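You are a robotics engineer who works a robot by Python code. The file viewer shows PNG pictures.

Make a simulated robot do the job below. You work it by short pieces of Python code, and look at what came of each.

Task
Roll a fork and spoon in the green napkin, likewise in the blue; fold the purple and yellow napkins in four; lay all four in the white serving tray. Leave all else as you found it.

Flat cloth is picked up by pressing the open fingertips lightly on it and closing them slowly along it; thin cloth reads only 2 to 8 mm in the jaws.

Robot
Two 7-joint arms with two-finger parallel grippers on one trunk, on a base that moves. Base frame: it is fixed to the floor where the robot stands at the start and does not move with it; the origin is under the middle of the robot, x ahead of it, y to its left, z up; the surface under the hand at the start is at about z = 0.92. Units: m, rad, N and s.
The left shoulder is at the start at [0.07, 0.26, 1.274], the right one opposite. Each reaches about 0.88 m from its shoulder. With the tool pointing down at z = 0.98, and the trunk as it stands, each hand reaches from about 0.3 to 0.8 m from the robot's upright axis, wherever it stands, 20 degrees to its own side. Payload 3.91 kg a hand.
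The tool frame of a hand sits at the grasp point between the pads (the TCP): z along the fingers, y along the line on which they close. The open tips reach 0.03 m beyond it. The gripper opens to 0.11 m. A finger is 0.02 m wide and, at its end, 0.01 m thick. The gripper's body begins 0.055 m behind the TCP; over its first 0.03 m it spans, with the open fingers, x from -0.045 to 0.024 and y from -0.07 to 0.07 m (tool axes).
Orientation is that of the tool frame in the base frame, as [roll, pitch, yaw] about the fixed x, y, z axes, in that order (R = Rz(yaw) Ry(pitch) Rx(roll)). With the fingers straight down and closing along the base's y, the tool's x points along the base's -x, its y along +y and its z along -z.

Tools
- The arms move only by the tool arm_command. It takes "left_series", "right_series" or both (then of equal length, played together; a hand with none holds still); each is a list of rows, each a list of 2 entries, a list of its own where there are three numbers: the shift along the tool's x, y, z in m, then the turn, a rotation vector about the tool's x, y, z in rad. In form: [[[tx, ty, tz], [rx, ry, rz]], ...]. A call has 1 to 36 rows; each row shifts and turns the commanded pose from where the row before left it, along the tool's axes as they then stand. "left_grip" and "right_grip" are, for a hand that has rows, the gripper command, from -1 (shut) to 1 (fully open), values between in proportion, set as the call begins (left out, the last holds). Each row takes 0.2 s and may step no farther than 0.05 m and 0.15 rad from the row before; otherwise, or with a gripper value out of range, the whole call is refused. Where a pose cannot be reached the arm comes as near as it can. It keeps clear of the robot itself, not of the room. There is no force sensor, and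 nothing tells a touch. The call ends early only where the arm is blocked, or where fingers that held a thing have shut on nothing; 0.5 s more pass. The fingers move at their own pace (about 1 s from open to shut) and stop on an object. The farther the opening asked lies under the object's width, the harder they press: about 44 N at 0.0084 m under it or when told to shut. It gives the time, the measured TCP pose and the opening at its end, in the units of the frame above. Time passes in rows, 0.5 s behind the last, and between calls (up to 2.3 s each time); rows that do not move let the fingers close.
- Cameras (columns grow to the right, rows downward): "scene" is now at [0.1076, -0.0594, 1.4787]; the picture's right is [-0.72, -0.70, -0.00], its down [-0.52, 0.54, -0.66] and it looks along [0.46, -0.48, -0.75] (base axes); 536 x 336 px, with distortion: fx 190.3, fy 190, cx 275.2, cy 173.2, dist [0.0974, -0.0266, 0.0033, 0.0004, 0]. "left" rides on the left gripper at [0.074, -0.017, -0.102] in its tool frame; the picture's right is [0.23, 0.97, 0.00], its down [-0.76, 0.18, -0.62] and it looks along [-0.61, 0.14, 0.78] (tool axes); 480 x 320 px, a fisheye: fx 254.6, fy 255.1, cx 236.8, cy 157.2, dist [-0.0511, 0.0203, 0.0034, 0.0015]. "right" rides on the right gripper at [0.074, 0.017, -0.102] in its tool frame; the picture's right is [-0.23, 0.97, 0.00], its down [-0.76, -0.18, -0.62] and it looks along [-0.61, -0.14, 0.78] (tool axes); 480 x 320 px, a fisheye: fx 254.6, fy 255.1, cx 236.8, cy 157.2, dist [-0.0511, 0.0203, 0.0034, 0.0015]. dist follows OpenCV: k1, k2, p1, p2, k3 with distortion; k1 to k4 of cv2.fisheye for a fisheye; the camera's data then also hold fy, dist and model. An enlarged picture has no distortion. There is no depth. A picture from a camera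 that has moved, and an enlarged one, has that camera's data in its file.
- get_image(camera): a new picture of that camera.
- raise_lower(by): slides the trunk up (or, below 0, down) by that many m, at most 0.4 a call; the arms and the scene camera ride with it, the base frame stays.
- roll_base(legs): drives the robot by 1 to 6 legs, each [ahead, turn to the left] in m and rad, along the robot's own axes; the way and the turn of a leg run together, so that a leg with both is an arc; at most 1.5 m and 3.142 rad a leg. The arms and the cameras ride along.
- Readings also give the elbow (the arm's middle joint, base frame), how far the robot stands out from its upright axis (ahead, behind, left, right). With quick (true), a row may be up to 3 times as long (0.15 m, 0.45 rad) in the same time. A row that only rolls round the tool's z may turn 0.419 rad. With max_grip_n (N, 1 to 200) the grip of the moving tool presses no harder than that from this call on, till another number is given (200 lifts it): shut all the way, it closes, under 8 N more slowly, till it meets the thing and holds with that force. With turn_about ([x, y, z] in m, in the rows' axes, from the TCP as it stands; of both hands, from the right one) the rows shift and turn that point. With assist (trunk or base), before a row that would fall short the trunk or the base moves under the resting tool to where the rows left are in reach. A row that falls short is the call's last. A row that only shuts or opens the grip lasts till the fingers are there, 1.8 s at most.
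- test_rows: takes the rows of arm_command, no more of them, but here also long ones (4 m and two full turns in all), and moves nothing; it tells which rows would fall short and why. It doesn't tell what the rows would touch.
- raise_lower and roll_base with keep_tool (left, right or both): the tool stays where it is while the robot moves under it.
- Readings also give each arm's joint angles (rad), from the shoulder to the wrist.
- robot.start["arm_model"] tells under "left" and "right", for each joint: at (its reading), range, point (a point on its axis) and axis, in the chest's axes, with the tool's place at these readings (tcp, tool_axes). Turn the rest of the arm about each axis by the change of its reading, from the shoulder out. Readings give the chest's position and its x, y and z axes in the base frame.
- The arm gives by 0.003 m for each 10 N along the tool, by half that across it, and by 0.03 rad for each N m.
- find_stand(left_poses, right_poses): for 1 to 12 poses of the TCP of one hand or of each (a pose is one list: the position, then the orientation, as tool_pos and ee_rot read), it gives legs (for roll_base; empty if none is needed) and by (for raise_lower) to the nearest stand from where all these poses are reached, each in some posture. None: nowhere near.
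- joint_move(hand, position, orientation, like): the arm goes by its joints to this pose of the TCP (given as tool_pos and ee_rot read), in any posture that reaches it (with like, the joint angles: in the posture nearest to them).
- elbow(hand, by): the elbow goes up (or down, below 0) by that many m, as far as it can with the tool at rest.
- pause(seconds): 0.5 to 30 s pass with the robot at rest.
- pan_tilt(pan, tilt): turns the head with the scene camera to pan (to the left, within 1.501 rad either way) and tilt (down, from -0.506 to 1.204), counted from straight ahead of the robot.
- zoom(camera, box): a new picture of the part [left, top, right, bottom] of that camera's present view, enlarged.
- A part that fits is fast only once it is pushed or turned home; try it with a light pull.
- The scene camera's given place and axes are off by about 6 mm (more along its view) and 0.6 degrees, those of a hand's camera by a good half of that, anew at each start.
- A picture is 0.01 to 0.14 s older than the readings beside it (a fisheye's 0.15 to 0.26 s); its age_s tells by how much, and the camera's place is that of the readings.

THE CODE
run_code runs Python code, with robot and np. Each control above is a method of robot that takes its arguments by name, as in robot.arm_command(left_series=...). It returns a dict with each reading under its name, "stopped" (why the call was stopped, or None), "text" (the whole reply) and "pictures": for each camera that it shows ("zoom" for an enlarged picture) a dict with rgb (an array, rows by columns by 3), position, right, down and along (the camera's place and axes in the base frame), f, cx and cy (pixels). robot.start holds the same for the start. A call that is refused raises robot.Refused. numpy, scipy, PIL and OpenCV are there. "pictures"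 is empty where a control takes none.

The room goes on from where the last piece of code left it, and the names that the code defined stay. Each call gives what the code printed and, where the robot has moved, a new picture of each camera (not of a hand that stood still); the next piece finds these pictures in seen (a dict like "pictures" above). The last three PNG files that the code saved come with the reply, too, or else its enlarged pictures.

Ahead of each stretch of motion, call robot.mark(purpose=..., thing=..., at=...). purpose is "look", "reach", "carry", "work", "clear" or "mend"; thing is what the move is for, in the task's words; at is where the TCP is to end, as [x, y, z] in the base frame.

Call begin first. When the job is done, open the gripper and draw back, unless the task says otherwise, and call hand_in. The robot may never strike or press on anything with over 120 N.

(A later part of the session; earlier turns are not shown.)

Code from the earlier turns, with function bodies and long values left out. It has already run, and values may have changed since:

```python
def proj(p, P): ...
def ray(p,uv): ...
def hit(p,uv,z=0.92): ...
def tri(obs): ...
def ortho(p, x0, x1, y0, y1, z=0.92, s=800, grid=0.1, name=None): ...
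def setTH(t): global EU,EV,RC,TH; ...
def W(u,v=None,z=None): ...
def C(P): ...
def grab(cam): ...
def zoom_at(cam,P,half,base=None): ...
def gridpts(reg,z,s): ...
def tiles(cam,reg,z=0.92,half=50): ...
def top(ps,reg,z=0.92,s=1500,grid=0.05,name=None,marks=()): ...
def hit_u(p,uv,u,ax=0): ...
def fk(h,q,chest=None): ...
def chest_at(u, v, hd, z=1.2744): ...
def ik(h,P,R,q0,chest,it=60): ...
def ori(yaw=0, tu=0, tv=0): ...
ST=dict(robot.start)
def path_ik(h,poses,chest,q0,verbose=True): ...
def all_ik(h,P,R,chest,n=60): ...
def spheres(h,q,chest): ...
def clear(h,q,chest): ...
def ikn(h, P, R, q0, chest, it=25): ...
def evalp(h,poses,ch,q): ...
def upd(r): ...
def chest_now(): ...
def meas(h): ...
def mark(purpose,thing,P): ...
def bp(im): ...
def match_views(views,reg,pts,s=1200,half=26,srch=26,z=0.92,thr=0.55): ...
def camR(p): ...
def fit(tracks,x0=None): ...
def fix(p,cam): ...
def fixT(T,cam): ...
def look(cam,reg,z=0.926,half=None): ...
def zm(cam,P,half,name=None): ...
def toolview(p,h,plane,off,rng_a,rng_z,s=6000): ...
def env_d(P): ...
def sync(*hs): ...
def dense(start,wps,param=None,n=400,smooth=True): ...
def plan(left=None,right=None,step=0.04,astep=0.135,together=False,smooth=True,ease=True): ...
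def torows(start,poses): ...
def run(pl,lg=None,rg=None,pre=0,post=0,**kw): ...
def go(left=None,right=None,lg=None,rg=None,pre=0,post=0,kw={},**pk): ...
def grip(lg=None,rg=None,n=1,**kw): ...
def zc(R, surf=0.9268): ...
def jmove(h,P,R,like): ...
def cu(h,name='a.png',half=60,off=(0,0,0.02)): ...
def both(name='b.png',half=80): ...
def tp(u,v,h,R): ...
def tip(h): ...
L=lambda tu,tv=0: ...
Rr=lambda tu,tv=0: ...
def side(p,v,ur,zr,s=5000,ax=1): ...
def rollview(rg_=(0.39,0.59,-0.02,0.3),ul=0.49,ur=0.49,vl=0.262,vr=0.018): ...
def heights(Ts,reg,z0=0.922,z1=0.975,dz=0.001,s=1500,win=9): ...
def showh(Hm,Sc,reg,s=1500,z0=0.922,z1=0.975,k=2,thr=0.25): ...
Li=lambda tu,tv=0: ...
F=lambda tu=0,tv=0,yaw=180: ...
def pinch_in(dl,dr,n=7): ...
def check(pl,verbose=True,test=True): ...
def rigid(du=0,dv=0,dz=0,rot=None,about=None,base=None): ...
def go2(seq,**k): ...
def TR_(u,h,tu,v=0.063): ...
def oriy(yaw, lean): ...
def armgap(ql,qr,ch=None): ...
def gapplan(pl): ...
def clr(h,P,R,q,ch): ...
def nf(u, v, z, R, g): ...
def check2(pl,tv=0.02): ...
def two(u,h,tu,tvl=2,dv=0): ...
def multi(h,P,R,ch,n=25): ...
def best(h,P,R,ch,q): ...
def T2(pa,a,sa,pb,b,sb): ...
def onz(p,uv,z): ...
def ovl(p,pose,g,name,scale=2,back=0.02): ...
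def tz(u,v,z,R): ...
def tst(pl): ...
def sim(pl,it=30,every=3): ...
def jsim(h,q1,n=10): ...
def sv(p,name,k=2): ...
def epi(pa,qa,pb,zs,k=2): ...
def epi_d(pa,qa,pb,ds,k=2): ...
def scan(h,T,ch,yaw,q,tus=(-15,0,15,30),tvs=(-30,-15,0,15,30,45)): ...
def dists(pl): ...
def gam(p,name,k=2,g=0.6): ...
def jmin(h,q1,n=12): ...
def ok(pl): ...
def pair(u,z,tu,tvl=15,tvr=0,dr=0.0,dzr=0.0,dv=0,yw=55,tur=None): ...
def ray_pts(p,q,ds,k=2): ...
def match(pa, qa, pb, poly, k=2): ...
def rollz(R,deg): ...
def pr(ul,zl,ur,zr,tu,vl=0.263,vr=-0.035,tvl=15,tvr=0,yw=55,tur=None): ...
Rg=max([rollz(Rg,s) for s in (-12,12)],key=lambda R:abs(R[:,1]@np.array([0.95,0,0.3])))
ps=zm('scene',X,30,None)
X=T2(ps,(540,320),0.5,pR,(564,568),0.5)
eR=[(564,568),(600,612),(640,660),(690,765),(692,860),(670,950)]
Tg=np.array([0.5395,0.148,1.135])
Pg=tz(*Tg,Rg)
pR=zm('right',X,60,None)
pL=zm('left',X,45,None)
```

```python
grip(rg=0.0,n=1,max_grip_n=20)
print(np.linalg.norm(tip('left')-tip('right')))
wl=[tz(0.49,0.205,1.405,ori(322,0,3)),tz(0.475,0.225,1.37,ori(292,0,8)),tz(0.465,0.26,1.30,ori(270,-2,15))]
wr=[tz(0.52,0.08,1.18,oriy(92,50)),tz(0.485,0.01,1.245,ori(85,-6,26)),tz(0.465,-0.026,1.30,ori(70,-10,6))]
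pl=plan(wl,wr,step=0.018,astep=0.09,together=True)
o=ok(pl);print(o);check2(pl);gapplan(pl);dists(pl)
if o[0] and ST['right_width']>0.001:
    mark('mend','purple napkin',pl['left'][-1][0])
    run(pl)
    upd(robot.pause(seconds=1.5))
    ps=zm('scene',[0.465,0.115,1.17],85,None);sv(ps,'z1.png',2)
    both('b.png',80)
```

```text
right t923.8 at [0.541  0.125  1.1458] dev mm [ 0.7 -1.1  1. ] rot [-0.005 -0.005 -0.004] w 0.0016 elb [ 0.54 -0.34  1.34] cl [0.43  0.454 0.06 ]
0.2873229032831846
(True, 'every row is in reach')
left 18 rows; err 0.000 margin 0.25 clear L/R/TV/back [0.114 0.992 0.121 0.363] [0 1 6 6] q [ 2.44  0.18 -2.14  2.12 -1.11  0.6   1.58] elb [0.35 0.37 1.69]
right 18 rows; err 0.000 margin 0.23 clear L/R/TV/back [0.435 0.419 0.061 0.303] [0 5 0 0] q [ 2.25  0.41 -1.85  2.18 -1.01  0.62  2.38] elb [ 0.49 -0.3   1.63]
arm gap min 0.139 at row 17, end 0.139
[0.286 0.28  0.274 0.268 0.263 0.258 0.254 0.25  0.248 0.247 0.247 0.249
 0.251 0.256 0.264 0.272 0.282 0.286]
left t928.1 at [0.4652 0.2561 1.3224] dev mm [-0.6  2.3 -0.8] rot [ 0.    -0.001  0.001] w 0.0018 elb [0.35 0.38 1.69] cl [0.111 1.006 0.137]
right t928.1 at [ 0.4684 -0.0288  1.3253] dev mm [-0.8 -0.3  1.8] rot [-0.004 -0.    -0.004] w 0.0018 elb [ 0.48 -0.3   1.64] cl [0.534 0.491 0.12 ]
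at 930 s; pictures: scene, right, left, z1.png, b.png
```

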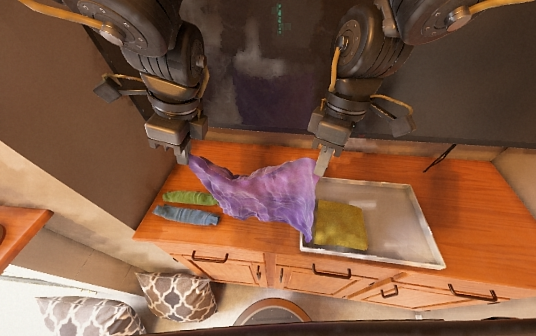

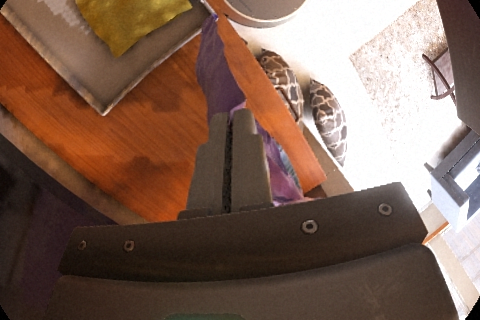

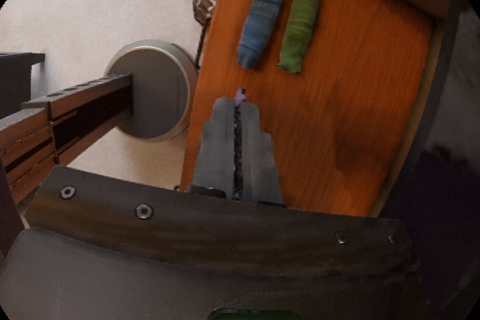

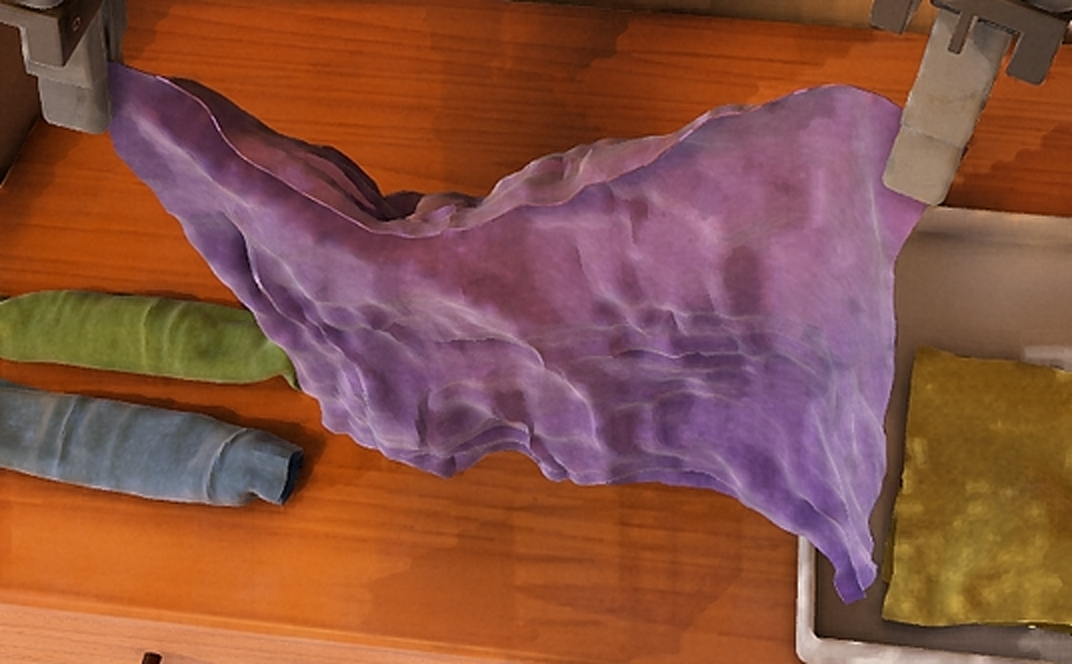

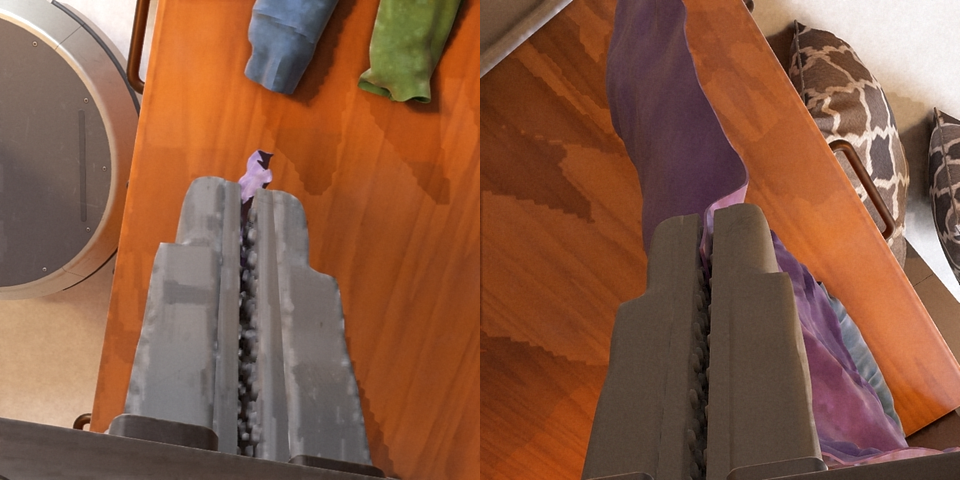

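```python
VL,VR=0.267,-0.039
w=pair(0.42,1.297,-10,17,0,yw=62)
pl=plan([w[0]],[w[1]],step=0.014,astep=0.08,together=True);check2(pl);dists(pl)
mark('work','purple napkin',pl['left'][-1][0])
run(pl)
upd(robot.pause(seconds=1))
ps=zm('scene',[0.42,0.115,1.17],95,None);gam(ps,'z1.png',2,0.8)
both('b.png',80)
```

```text
left 5 rows; err 0.000 margin 0.32 clear L/R/TV/back [0.114 1.003 0.14  0.382] [0 1 0 0] q [ 2.43  0.18 -2.13  2.19 -1.12  0.71  1.62] elb [0.35 0.37 1.69]
right 5 rows; err 0.000 margin 0.20 clear L/R/TV/back [0.533 0.492 0.12  0.362] [4 0 0 0] q [ 2.32  0.35 -1.86  2.31 -0.96  0.65  2.69] elb [ 0.47 -0.28  1.66]
[0.289 0.294 0.299 0.304 0.306]
left t931.7 at [0.4233 0.2621 1.3187] dev mm [-0.8  2.1 -0.9] rot [-0.002 -0.002  0.003] w 0.0018 elb [0.36 0.38 1.69] cl [0.108 1.007 0.166]
right t931.7 at [ 0.4231 -0.0388  1.322 ] dev mm [-1.   0.2  1.4] rot [-0.004 -0.007 -0.001] w 0.0018 elb [ 0.47 -0.28  1.66] cl [0.532 0.51  0.129]
at 933 s; pictures: scene, right, left, z1.png, b.png
```

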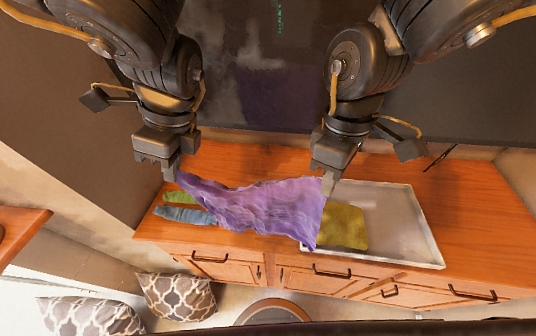

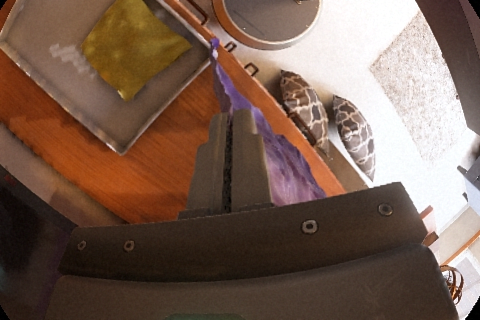

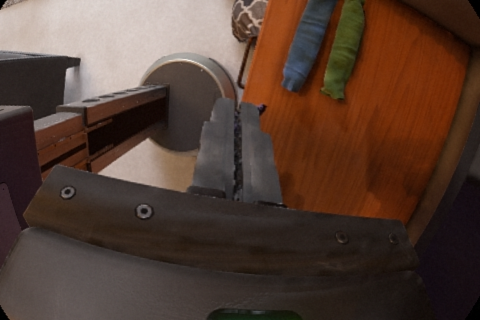

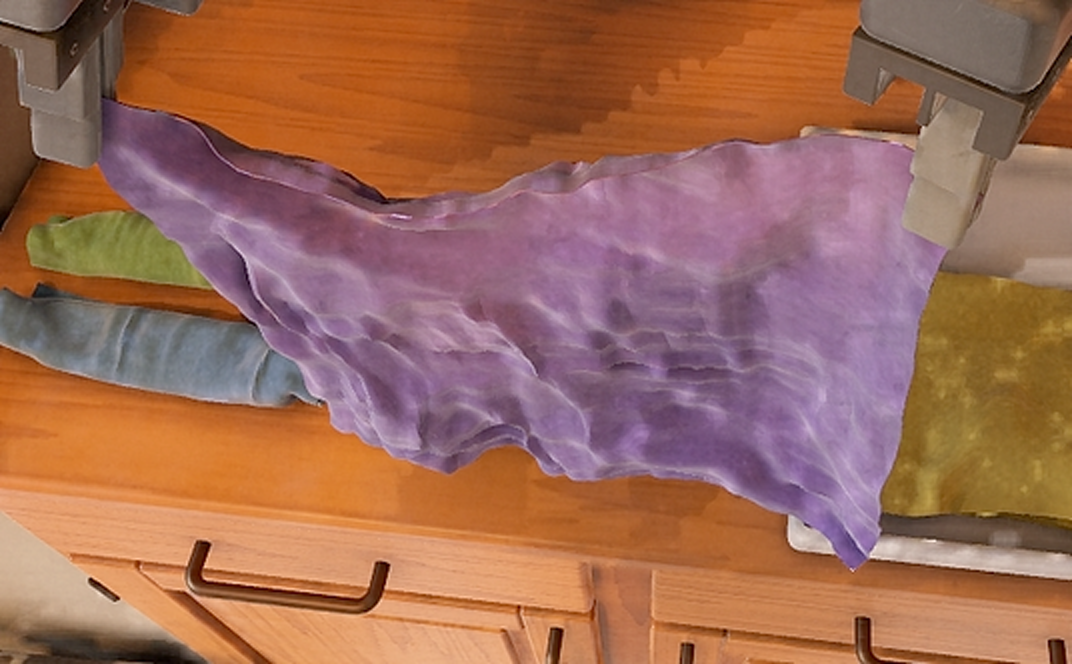

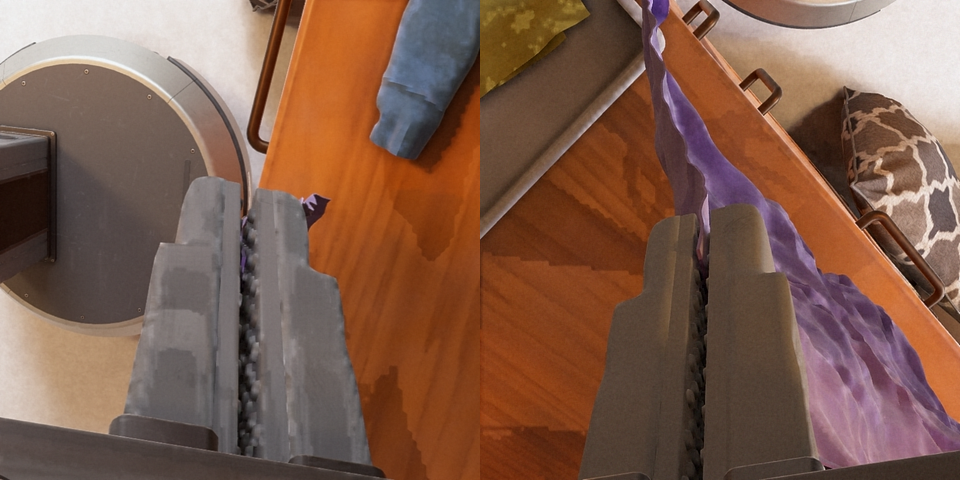

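```python
VL,VR=0.274,-0.043
wp=[pair(0.385,1.28,-13,19,-4,yw=58),pair(0.368,1.225,-15,20,-8)]
pl=plan([w[0] for w in wp],[w[1] for w in wp],step=0.014,astep=0.08,together=True);check2(pl);dists(pl)
run(pl)
upd(robot.pause(seconds=1))
ps=zm('scene',[0.37,0.115,1.10],105,None);gam(ps,'z1.png',2,0.8)
both('b.png',110)
```

```text
left 8 rows; err 0.000 margin 0.16 clear L/R/TV/back [0.109 1.003 0.171 0.413] [4 7 0 0] q [ 2.26  0.15 -2.13  2.35 -1.07  0.57  1.83] elb [0.4  0.37 1.64]
right 8 rows; err 0.000 margin 0.02 clear L/R/TV/back [0.513 0.511 0.101 0.343] [7 0 7 7] q [ 2.2   0.17 -1.95  2.4  -0.85  0.53  2.98] elb [ 0.5  -0.21  1.63]
[0.308 0.313 0.316 0.317 0.318 0.318 0.317 0.317]
left t935.3 at [0.373  0.268  1.2459] dev mm [-1.1  2.1 -0.9] rot [-0.006 -0.002  0.002] w 0.0018 elb [0.4  0.37 1.64] cl [0.107 1.007 0.201]
right t935.3 at [ 0.3737 -0.04    1.2487] dev mm [-0.5 -0.3  0.7] rot [-0.002 -0.002 -0.   ] w 0.0018 elb [ 0.51 -0.21  1.62] cl [0.512 0.576 0.093]
at 936 s; pictures: scene, right, left, z1.png, b.png
```

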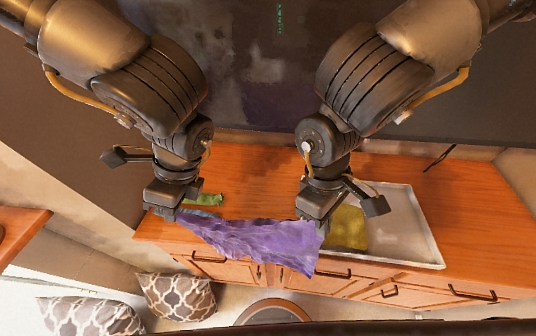

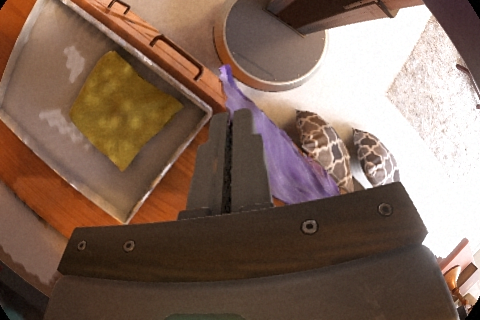

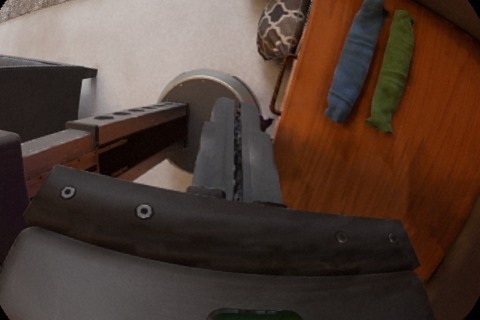

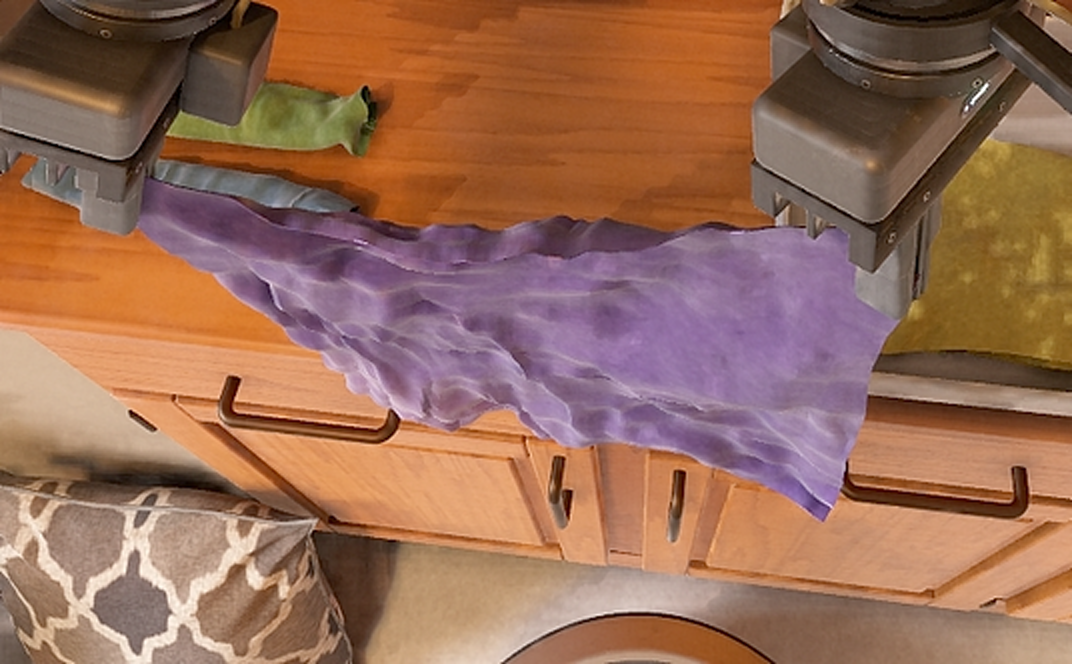

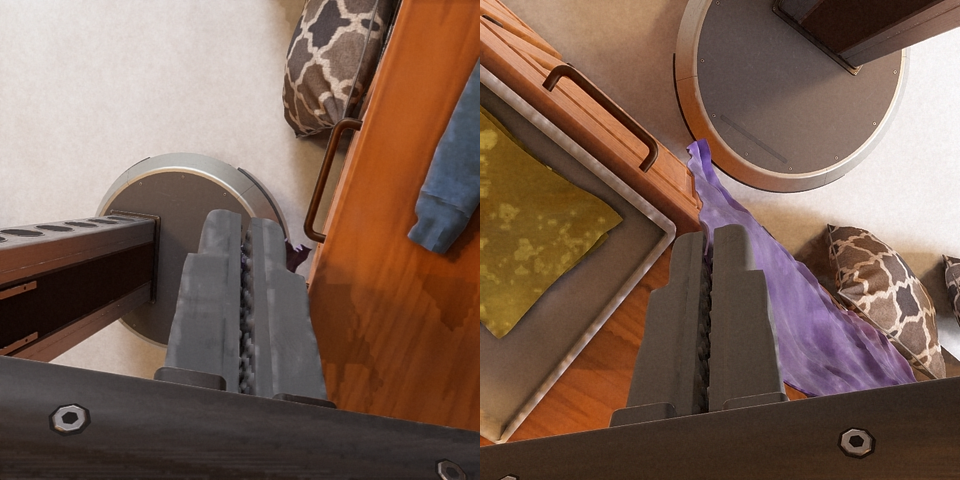

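```python
VL,VR=0.272,-0.043
wp=[pair(0.44,1.205,-8,16,-5),pair(0.51,1.195,4),pair(0.565,1.17,15)]
pl=plan([w[0] for w in wp],[w[1] for w in wp],step=0.016,astep=0.08,together=True)
check2(pl);gapplan(pl)
mark('work','purple napkin',pl['left'][-1][0])
run(pl)
ps=zm('scene',[0.50,0.115,1.0],80,None);gam(ps,'z1.png',2,0.8)
pL=zm('left',[0.45,0.22,0.93],90,None);gam(pL,'l.png',1,0.7)
pR=zm('right',[0.46,0.03,0.95],110,None);gam(pR,'r.png',1,0.7)
```

```text
left 14 rows; err 0.000 margin 0.18 clear L/R/TV/back [0.099 1.004 0.065 0.307] [ 8  0 13 13] q [ 2.08  0.15 -2.23  2.01 -1.13 -0.02  1.59] elb [0.44 0.38 1.58]
right 14 rows; err 0.000 margin 0.04 clear L/R/TV/back [0.514 0.543 0.067 0.309] [ 0  9 13 13] q [ 2.07  0.24 -2.13  2.19 -1.07 -0.07  2.62] elb [ 0.53 -0.23  1.58]
arm gap min 0.101 at row 0, end 0.128
left t939.9 at [0.5583 0.2684 1.191 ] dev mm [-0.6  2.5 -1.4] rot [-0.002 -0.003  0.003] w 0.0018 elb [0.43 0.38 1.58] cl [0.1   1.016 0.065]
right t939.9 at [ 0.5584 -0.0431  1.1946] dev mm [-0.4 -0.1  1.4] rot [-0.009 -0.006 -0.   ] w 0.0018 elb [ 0.53 -0.23  1.58] cl [0.532 0.56  0.067]
at 940 s; pictures: scene, right, left, z1.png, l.png, r.png
```

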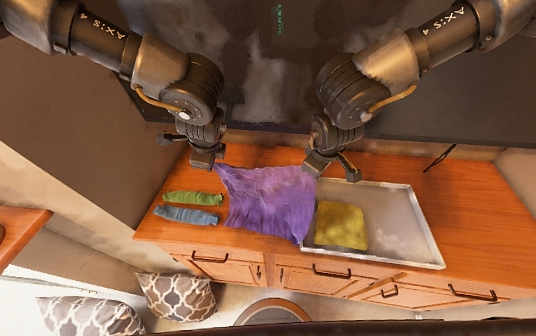

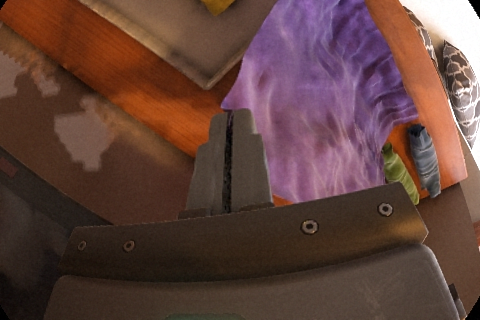

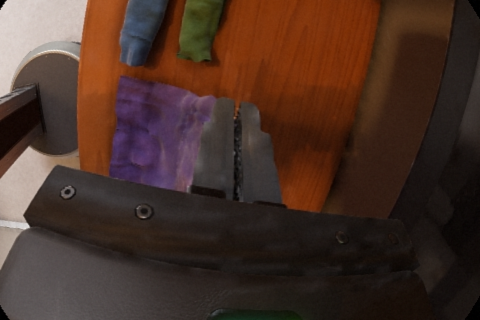

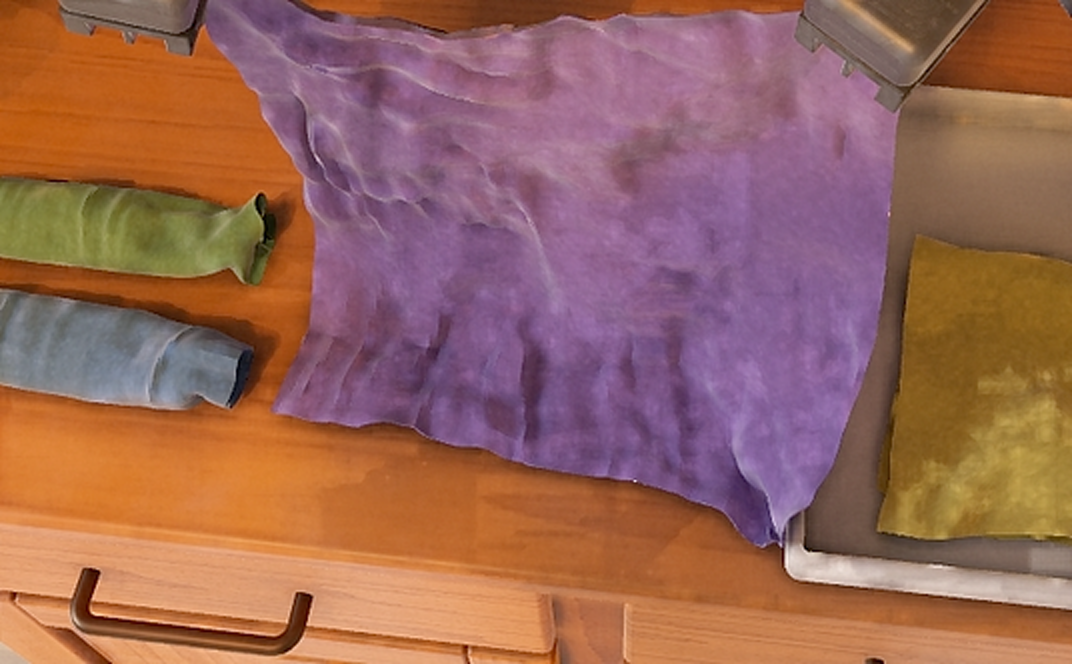

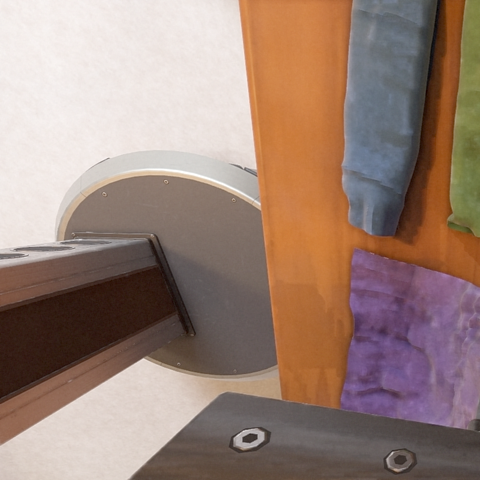

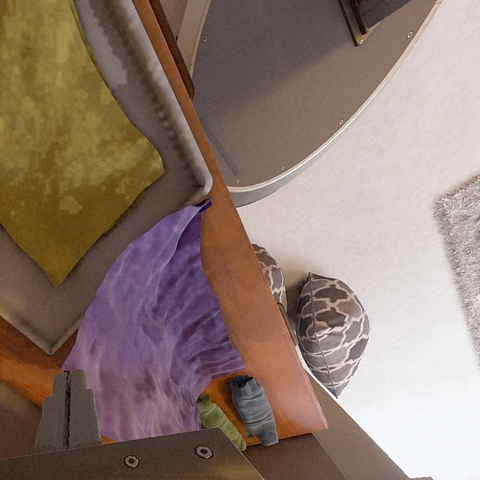

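```python
for q,z in [((273,412),0.926),((400,425),0.928),((520,462),0.926),((640,482),0.926),((720,515),0.926),((762,547),0.926),((778,530),0.955),((810,505),0.958),((850,400),0.975)]:
    print(q,np.round(onz(ps,np.array(q)/2,z),3))
p1=zm('scene',[0.44,-0.015,0.94],16,None);gam(p1,'z1.png',2,0.7)
pR=zm('right',[0.44,-0.015,0.94],28,None);gam(pR,'r.png',2,0.6)
```

```text
(273, 412) [0.474 0.259 0.926]
(400, 425) [0.474 0.187 0.928]
(520, 462) [0.462 0.118 0.926]
(640, 482) [0.459 0.052 0.926]
(720, 515) [0.446 0.008 0.926]
(762, 547) [ 0.432 -0.015  0.926]
(778, 530) [ 0.432 -0.02   0.955]
(810, 505) [ 0.445 -0.035  0.958]
(850, 400) [ 0.496 -0.053  0.975]
at 940 s; pictures: z1.png, r.png
```

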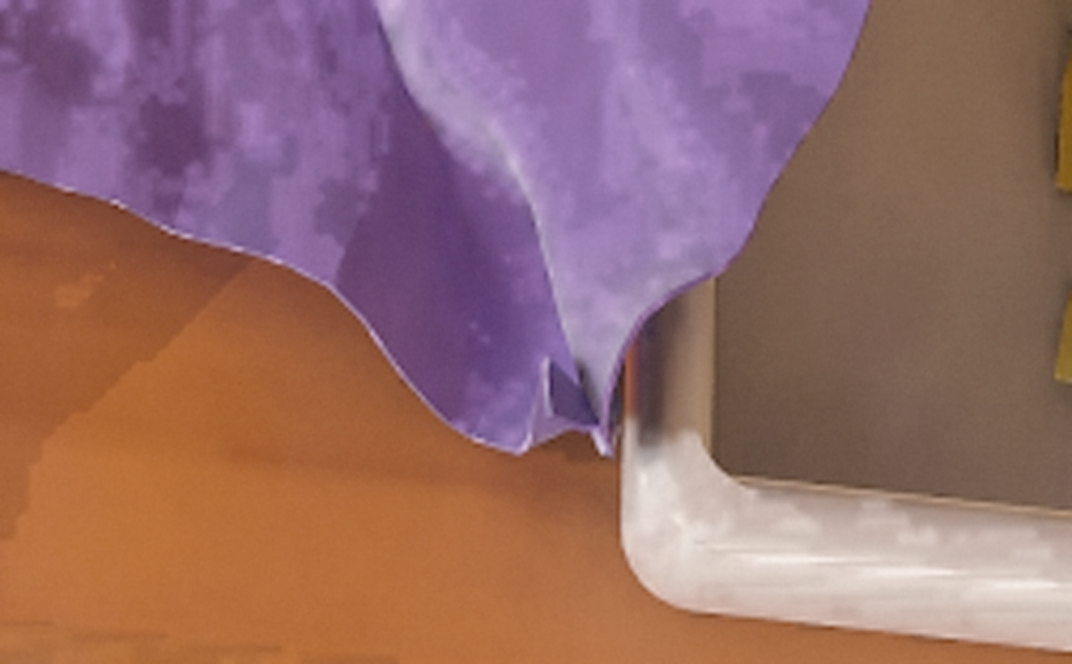

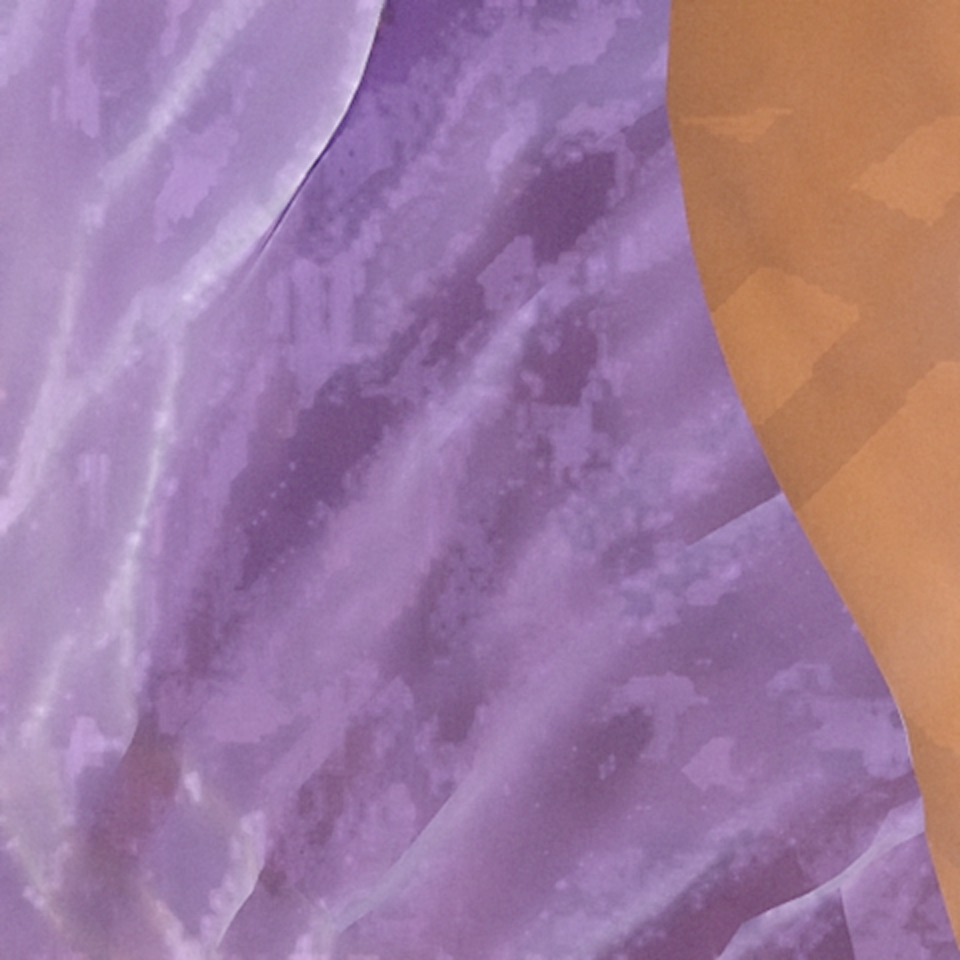

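```python
wp=[pr(0.62,1.112,0.605,1.12,26,0.27,-0.044,yw=60),pr(0.646,1.062,0.622,1.075,33,0.267,-0.045,yw=64),pr(0.592,1.025,0.565,1.04,26,0.264,-0.045,yw=70),pr(0.53,0.985,0.497,1.005,20,0.261,-0.045,yw=75)]
pl=plan([w[0] for w in wp],[w[1] for w in wp],step=0.014,astep=0.07,together=True)
check2(pl);gapplan(pl)
mark('work','purple napkin',pl['left'][-1][0])
run(pl)
ps=zm('scene',[0.51,0.115,0.93],80,None);gam(ps,'z1.png',2,0.8)
pL=zm('left',[0.50,0.25,0.94],110,None);gam(pL,'l.png',2,0.7)
pR=zm('right',[0.48,-0.02,0.96],110,None);gam(pR,'r.png',2,0.7)
```

```text
left 21 rows; err 0.000 margin 0.24 clear L/R/TV/back [0.096 0.998 0.028 0.257] [11 20  6  9] q [ 1.57  0.11 -2.26  1.92 -1.22 -0.55  1.7 ] elb [0.48 0.37 1.4 ]
right 21 rows; err 0.000 margin 0.26 clear L/R/TV/back [0.516 0.558 0.037 0.279] [20  0 13 13] q [ 1.62  0.04 -2.27  2.22 -1.2  -0.63  2.58] elb [ 0.56 -0.16  1.41]
arm gap min 0.093 at row 20, end 0.093
left t944.9 at [0.5209 0.257  1.0056] dev mm [-1.   2.1 -1.2] rot [-0.005 -0.001  0.002] w 0.0018 elb [0.48 0.37 1.39] cl [0.105 1.002 0.124]
right t944.9 at [ 0.4894 -0.0459  1.0288] dev mm [ 0.6 -0.9  1.2] rot [-0.005 -0.001 -0.001] w 0.0018 elb [ 0.56 -0.16  1.41] cl [0.515 0.617 0.04 ]
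at 945 s; pictures: scene, right, left, z1.png, l.png, r.png
```

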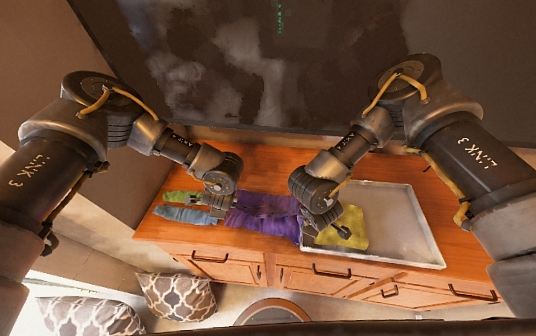

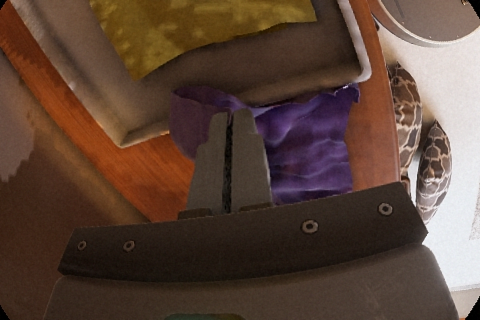

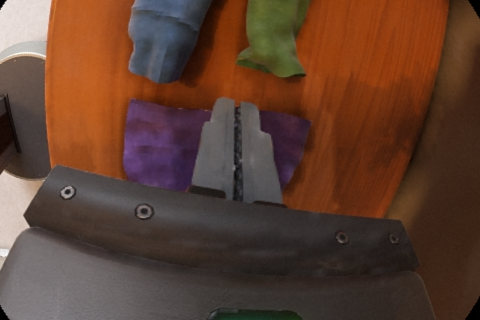

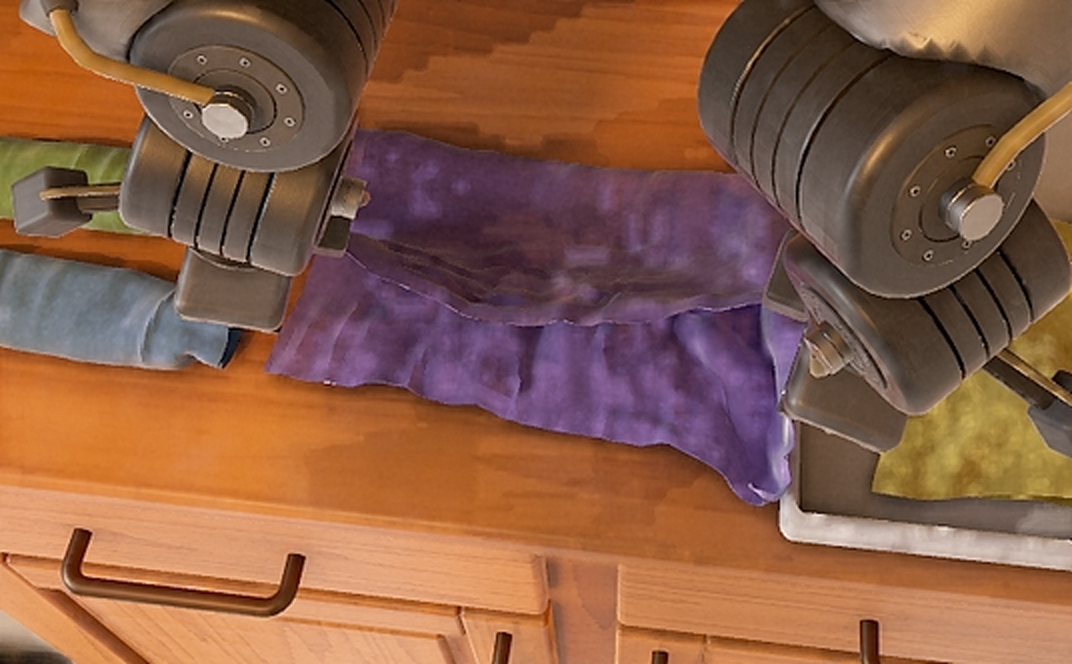

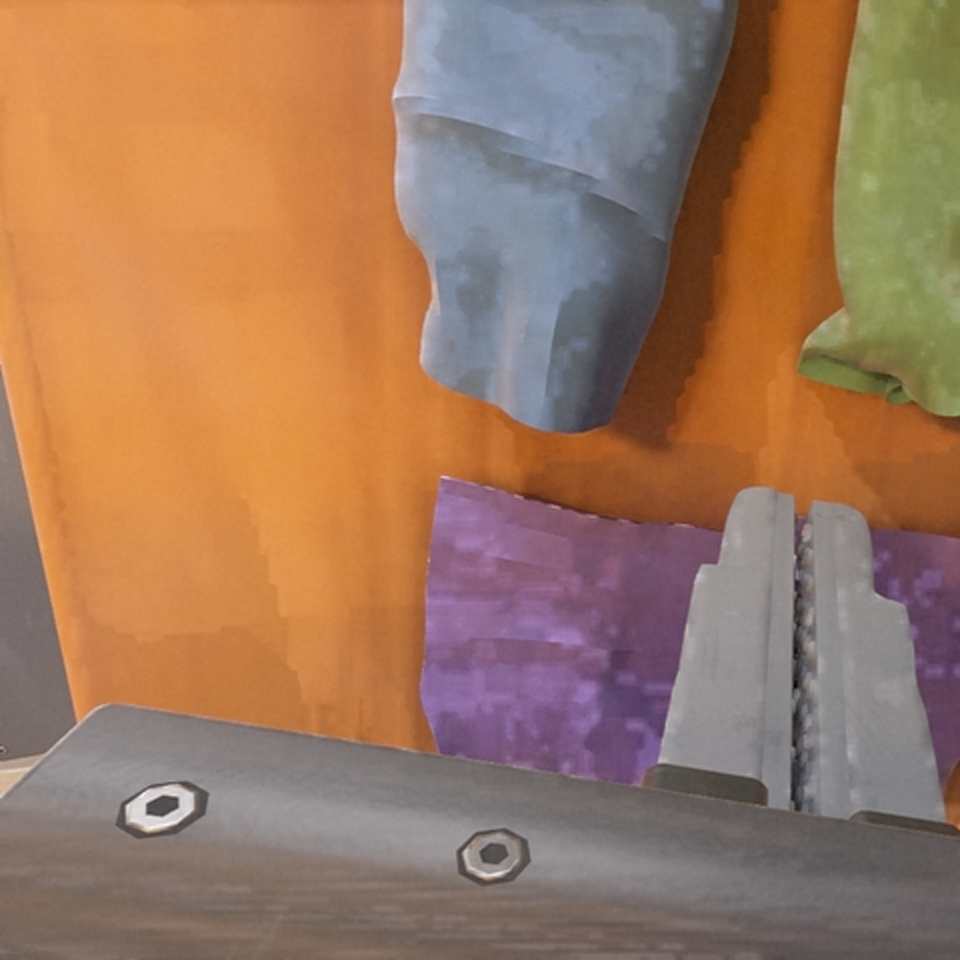

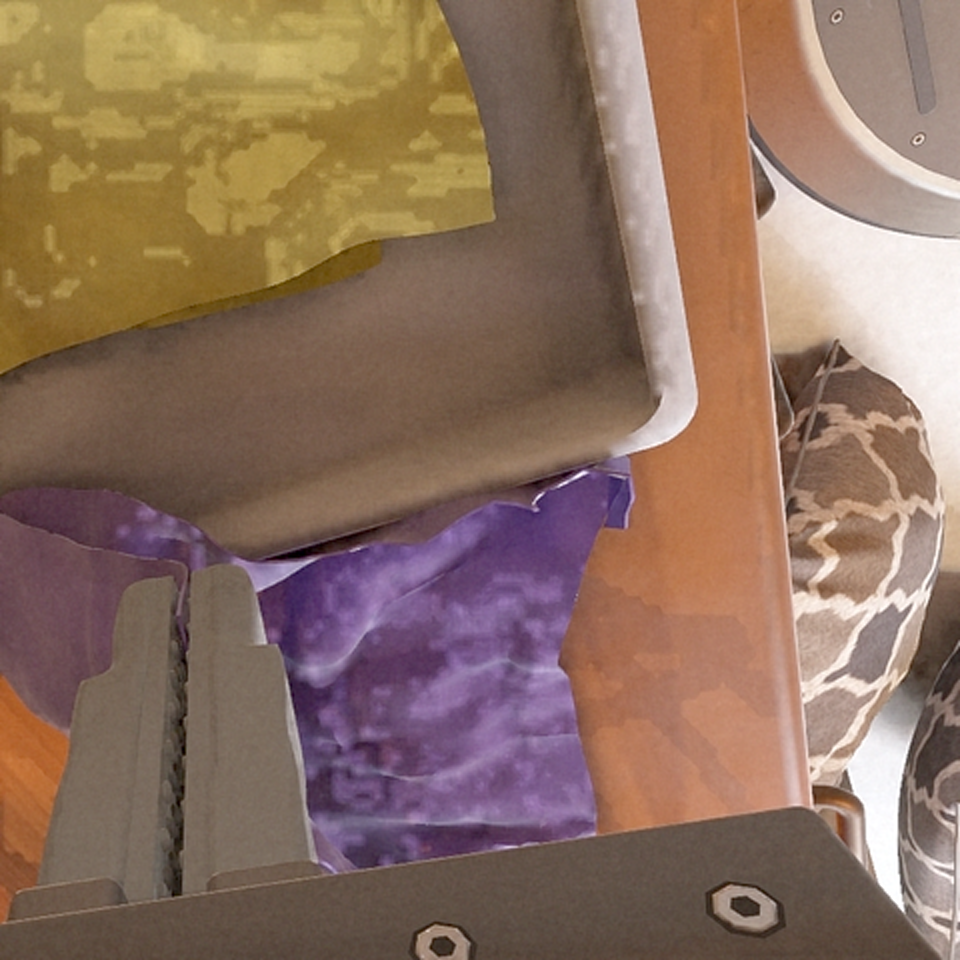

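```python
print('L corner',np.round(onz(pL,np.array((441,477))/2,0.926),4),np.round(onz(ps,np.array((267,370))/2,0.926),4))
for q,z in [((370,130),0.93),((520,152),0.93),((720,172),0.93),((560,322),0.95),((560,430),0.926),((450,403),0.926),((680,447),0.926),((760,503),0.926)]: print(q,np.round(onz(ps,np.array(q)/2,z),3))
T2(pR,(633,495),0.5,ps,(765,503),0.5);T2(pR,(628,528),0.5,ps,(750,487),0.5)
for q in [(535,510),(470,512),(400,545),(300,560)]: print(q,np.round(onz(pR,np.array(q)/2,0.965),3))
```

```text
L corner [0.4723 0.2584 0.926 ] [0.476  0.2585 0.926 ]
(370, 130) [0.636 0.237 0.93 ]
(520, 152) [0.631 0.141 0.93 ]
(720, 172) [0.631 0.017 0.93 ]
(560, 322) [0.512 0.099 0.95 ]
(560, 430) [0.461 0.093 0.926]
(450, 403) [0.469 0.154 0.926]
(680, 447) [0.459 0.027 0.926]
(760, 503) [ 0.435 -0.016  0.926]
[ 0.4276 -0.0168  0.9495] [array([ 1.1, -0.9]), array([-0.2, -0.5])]
[ 0.4317 -0.0095  0.9518] [array([-4. ,  2.9]), array([0.5, 1.9])]
(535, 510) [ 0.444 -0.028  0.965]
(470, 512) [ 0.456 -0.031  0.965]
(400, 545) [ 0.471 -0.028  0.965]
(300, 560) [ 0.494 -0.031  0.965]
at 945 s; pictures: none, as the robot has not moved
```

```python
wp=[pr(0.497,0.963,0.463,0.997,18,0.259,-0.032,yw=77),pr(0.479,0.944,0.443,0.974,16,0.252,-0.049,yw=78,tur=14)]
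pl=plan([w[0] for w in wp],[w[1] for w in wp],step=0.01,astep=0.07,together=True)
check2(pl);gapplan(pl)
mark('work','purple napkin',pl['left'][-1][0])
run(pl)
ps=zm('scene',[0.51,0.115,0.93],80,None);gam(ps,'z1.png',2,0.8)
both('b.png',110)
```

```text
left 9 rows; err 0.000 margin 0.22 clear L/R/TV/back [0.11  0.985 0.123 0.354] [0 8 2 0] q [ 1.47  0.07 -2.29  1.95 -1.24 -0.58  1.8 ] elb [0.48 0.35 1.36]
right 9 rows; err 0.000 margin 0.25 clear L/R/TV/back [0.5   0.619 0.041 0.283] [4 0 0 0] q [ 1.52  0.01 -2.29  2.25 -1.2  -0.65  2.58] elb [ 0.56 -0.15  1.38]
arm gap min 0.076 at row 4, end 0.083
left t947.2 at [0.4717 0.2468 0.9649] dev mm [-0.7  1.  -1.4] rot [-0.007 -0.004  0.   ] w 0.0018 elb [0.47 0.36 1.35] cl [0.12  0.988 0.126]
right t947.2 at [ 0.4378 -0.0499  0.9982] dev mm [ 0.6 -0.9  0.9] rot [-0.004 -0.003 -0.002] w 0.0018 elb [ 0.56 -0.15  1.38] cl [0.517 0.62  0.044]
at 947 s; pictures: scene, right, left, z1.png, b.png
```

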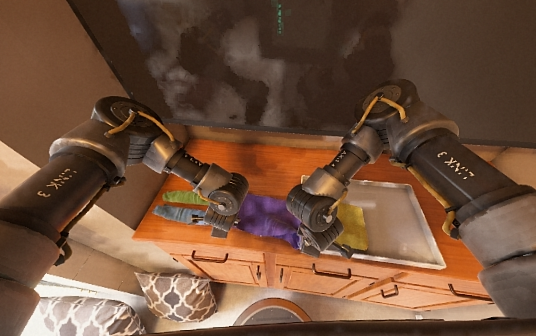

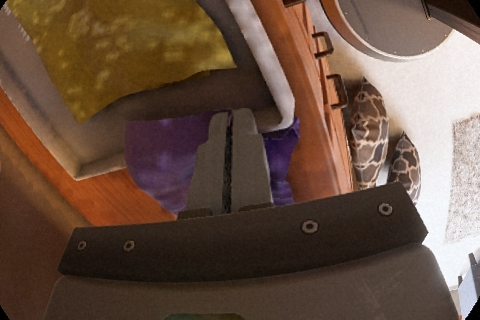

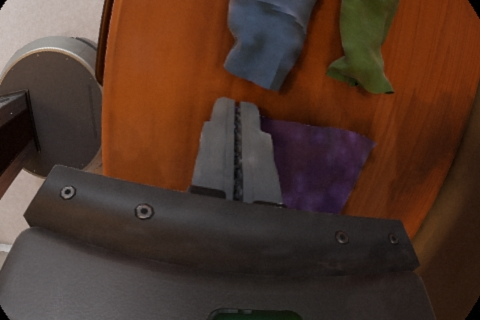

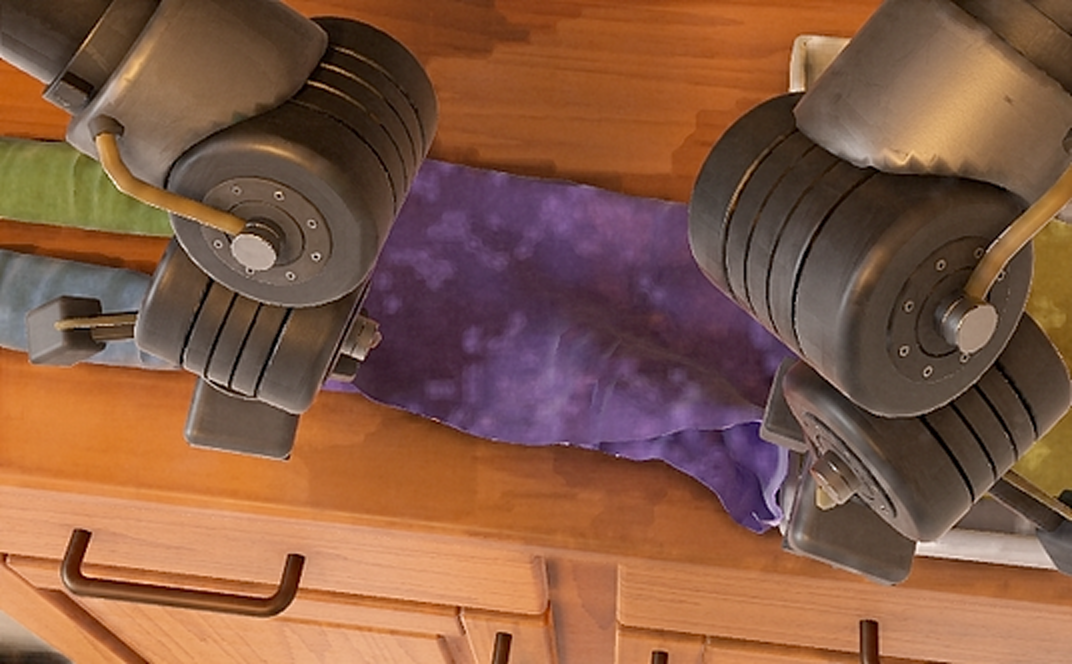

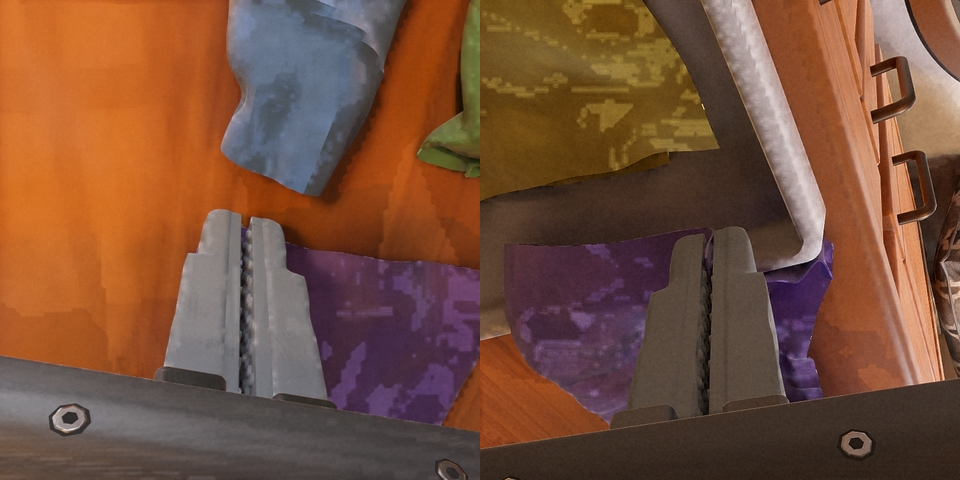

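```python
import inspect
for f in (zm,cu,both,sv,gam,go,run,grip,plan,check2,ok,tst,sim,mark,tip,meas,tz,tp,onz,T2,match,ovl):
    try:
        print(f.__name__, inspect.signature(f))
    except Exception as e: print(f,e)
print(tip('left'),tip('right'))
p=robot.get_image(camera='scene')['pictures']['scene']
zm('scene',(0.53,0.08,0.93),0.24,'a.png')
```

```text
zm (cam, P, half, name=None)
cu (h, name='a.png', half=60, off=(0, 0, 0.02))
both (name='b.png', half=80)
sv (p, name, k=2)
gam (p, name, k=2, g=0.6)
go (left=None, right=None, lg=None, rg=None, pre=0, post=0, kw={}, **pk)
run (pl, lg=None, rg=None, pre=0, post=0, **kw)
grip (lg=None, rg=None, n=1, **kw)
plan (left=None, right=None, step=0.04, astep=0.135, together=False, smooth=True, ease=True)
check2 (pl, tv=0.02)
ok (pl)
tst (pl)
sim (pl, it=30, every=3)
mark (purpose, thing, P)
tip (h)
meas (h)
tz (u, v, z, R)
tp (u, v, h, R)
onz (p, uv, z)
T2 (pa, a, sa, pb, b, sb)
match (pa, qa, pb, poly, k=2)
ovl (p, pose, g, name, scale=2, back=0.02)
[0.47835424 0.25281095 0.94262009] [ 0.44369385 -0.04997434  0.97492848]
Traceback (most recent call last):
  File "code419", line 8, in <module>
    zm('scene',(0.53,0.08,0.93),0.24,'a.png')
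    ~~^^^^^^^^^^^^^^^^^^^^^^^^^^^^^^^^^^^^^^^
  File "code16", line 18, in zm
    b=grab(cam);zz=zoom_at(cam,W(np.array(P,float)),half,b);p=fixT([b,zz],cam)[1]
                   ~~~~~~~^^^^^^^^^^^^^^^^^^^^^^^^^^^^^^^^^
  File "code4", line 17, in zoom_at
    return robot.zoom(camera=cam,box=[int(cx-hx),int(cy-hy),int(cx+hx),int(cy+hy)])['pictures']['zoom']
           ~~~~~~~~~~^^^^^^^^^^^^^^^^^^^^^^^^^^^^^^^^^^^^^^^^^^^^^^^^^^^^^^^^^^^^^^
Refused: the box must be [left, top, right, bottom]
at 947 s; pictures: none, as the robot has not moved
```

```python
pz=zm('scene',(0.53,0.08,0.93),95,'a.png')
both('b.png',110)
```

```text
at 947 s; pictures: a.png, b.png
```

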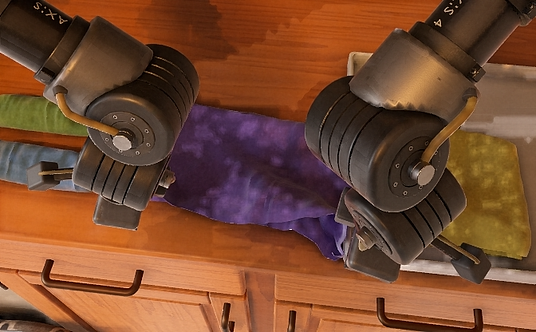

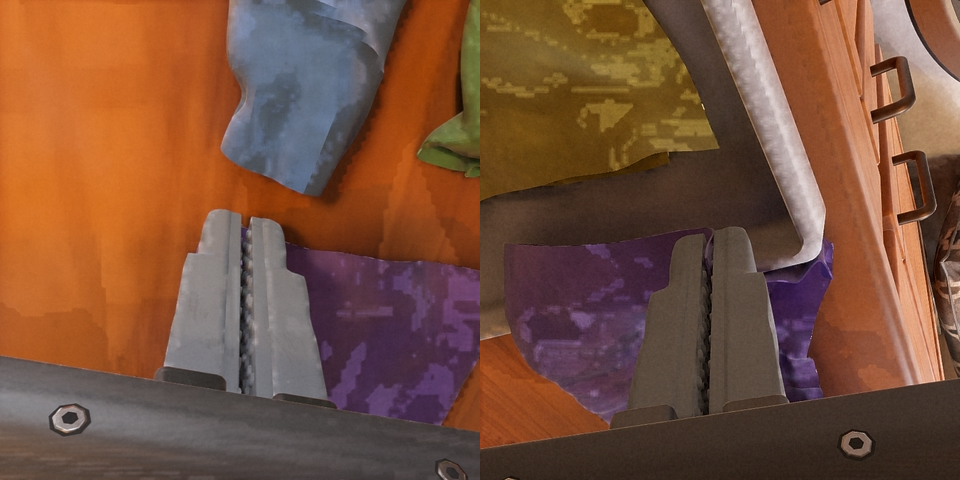

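```python
wl=[tz(0.468,0.257,0.99,L(14,16)),tz(0.455,0.30,1.07,L(6,23)),tz(0.445,0.39,1.12,L(0,31))]
wr=[tz(0.440,-0.049,1.02,ori(84,12,0)),tz(0.45,-0.02,1.06,ori(110,5,3)),tz(0.48,0,1.07,ori(150,2,4))]
pl=plan(wl,wr,together=True)
print(len(pl[0]) if isinstance(pl,tuple) else type(pl))
print(ok(pl)); print(check2(pl))
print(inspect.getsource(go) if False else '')
print(ST.keys() if hasattr(ST,'keys') else ST)
```

```text
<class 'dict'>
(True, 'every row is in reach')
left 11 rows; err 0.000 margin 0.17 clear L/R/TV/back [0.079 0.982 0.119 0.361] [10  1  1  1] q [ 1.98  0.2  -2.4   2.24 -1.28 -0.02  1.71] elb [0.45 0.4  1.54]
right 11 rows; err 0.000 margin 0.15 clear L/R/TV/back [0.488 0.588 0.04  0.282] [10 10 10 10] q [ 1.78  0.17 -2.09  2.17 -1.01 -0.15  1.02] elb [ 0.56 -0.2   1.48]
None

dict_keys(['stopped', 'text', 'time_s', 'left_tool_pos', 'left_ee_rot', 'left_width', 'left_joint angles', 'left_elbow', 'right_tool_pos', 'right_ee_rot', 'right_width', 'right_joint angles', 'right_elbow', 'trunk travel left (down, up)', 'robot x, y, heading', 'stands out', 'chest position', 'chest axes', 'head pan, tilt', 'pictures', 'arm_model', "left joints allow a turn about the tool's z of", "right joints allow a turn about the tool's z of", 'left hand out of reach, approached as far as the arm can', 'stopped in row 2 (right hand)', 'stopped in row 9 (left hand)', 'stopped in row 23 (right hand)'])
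at 947 s; pictures: scene
```

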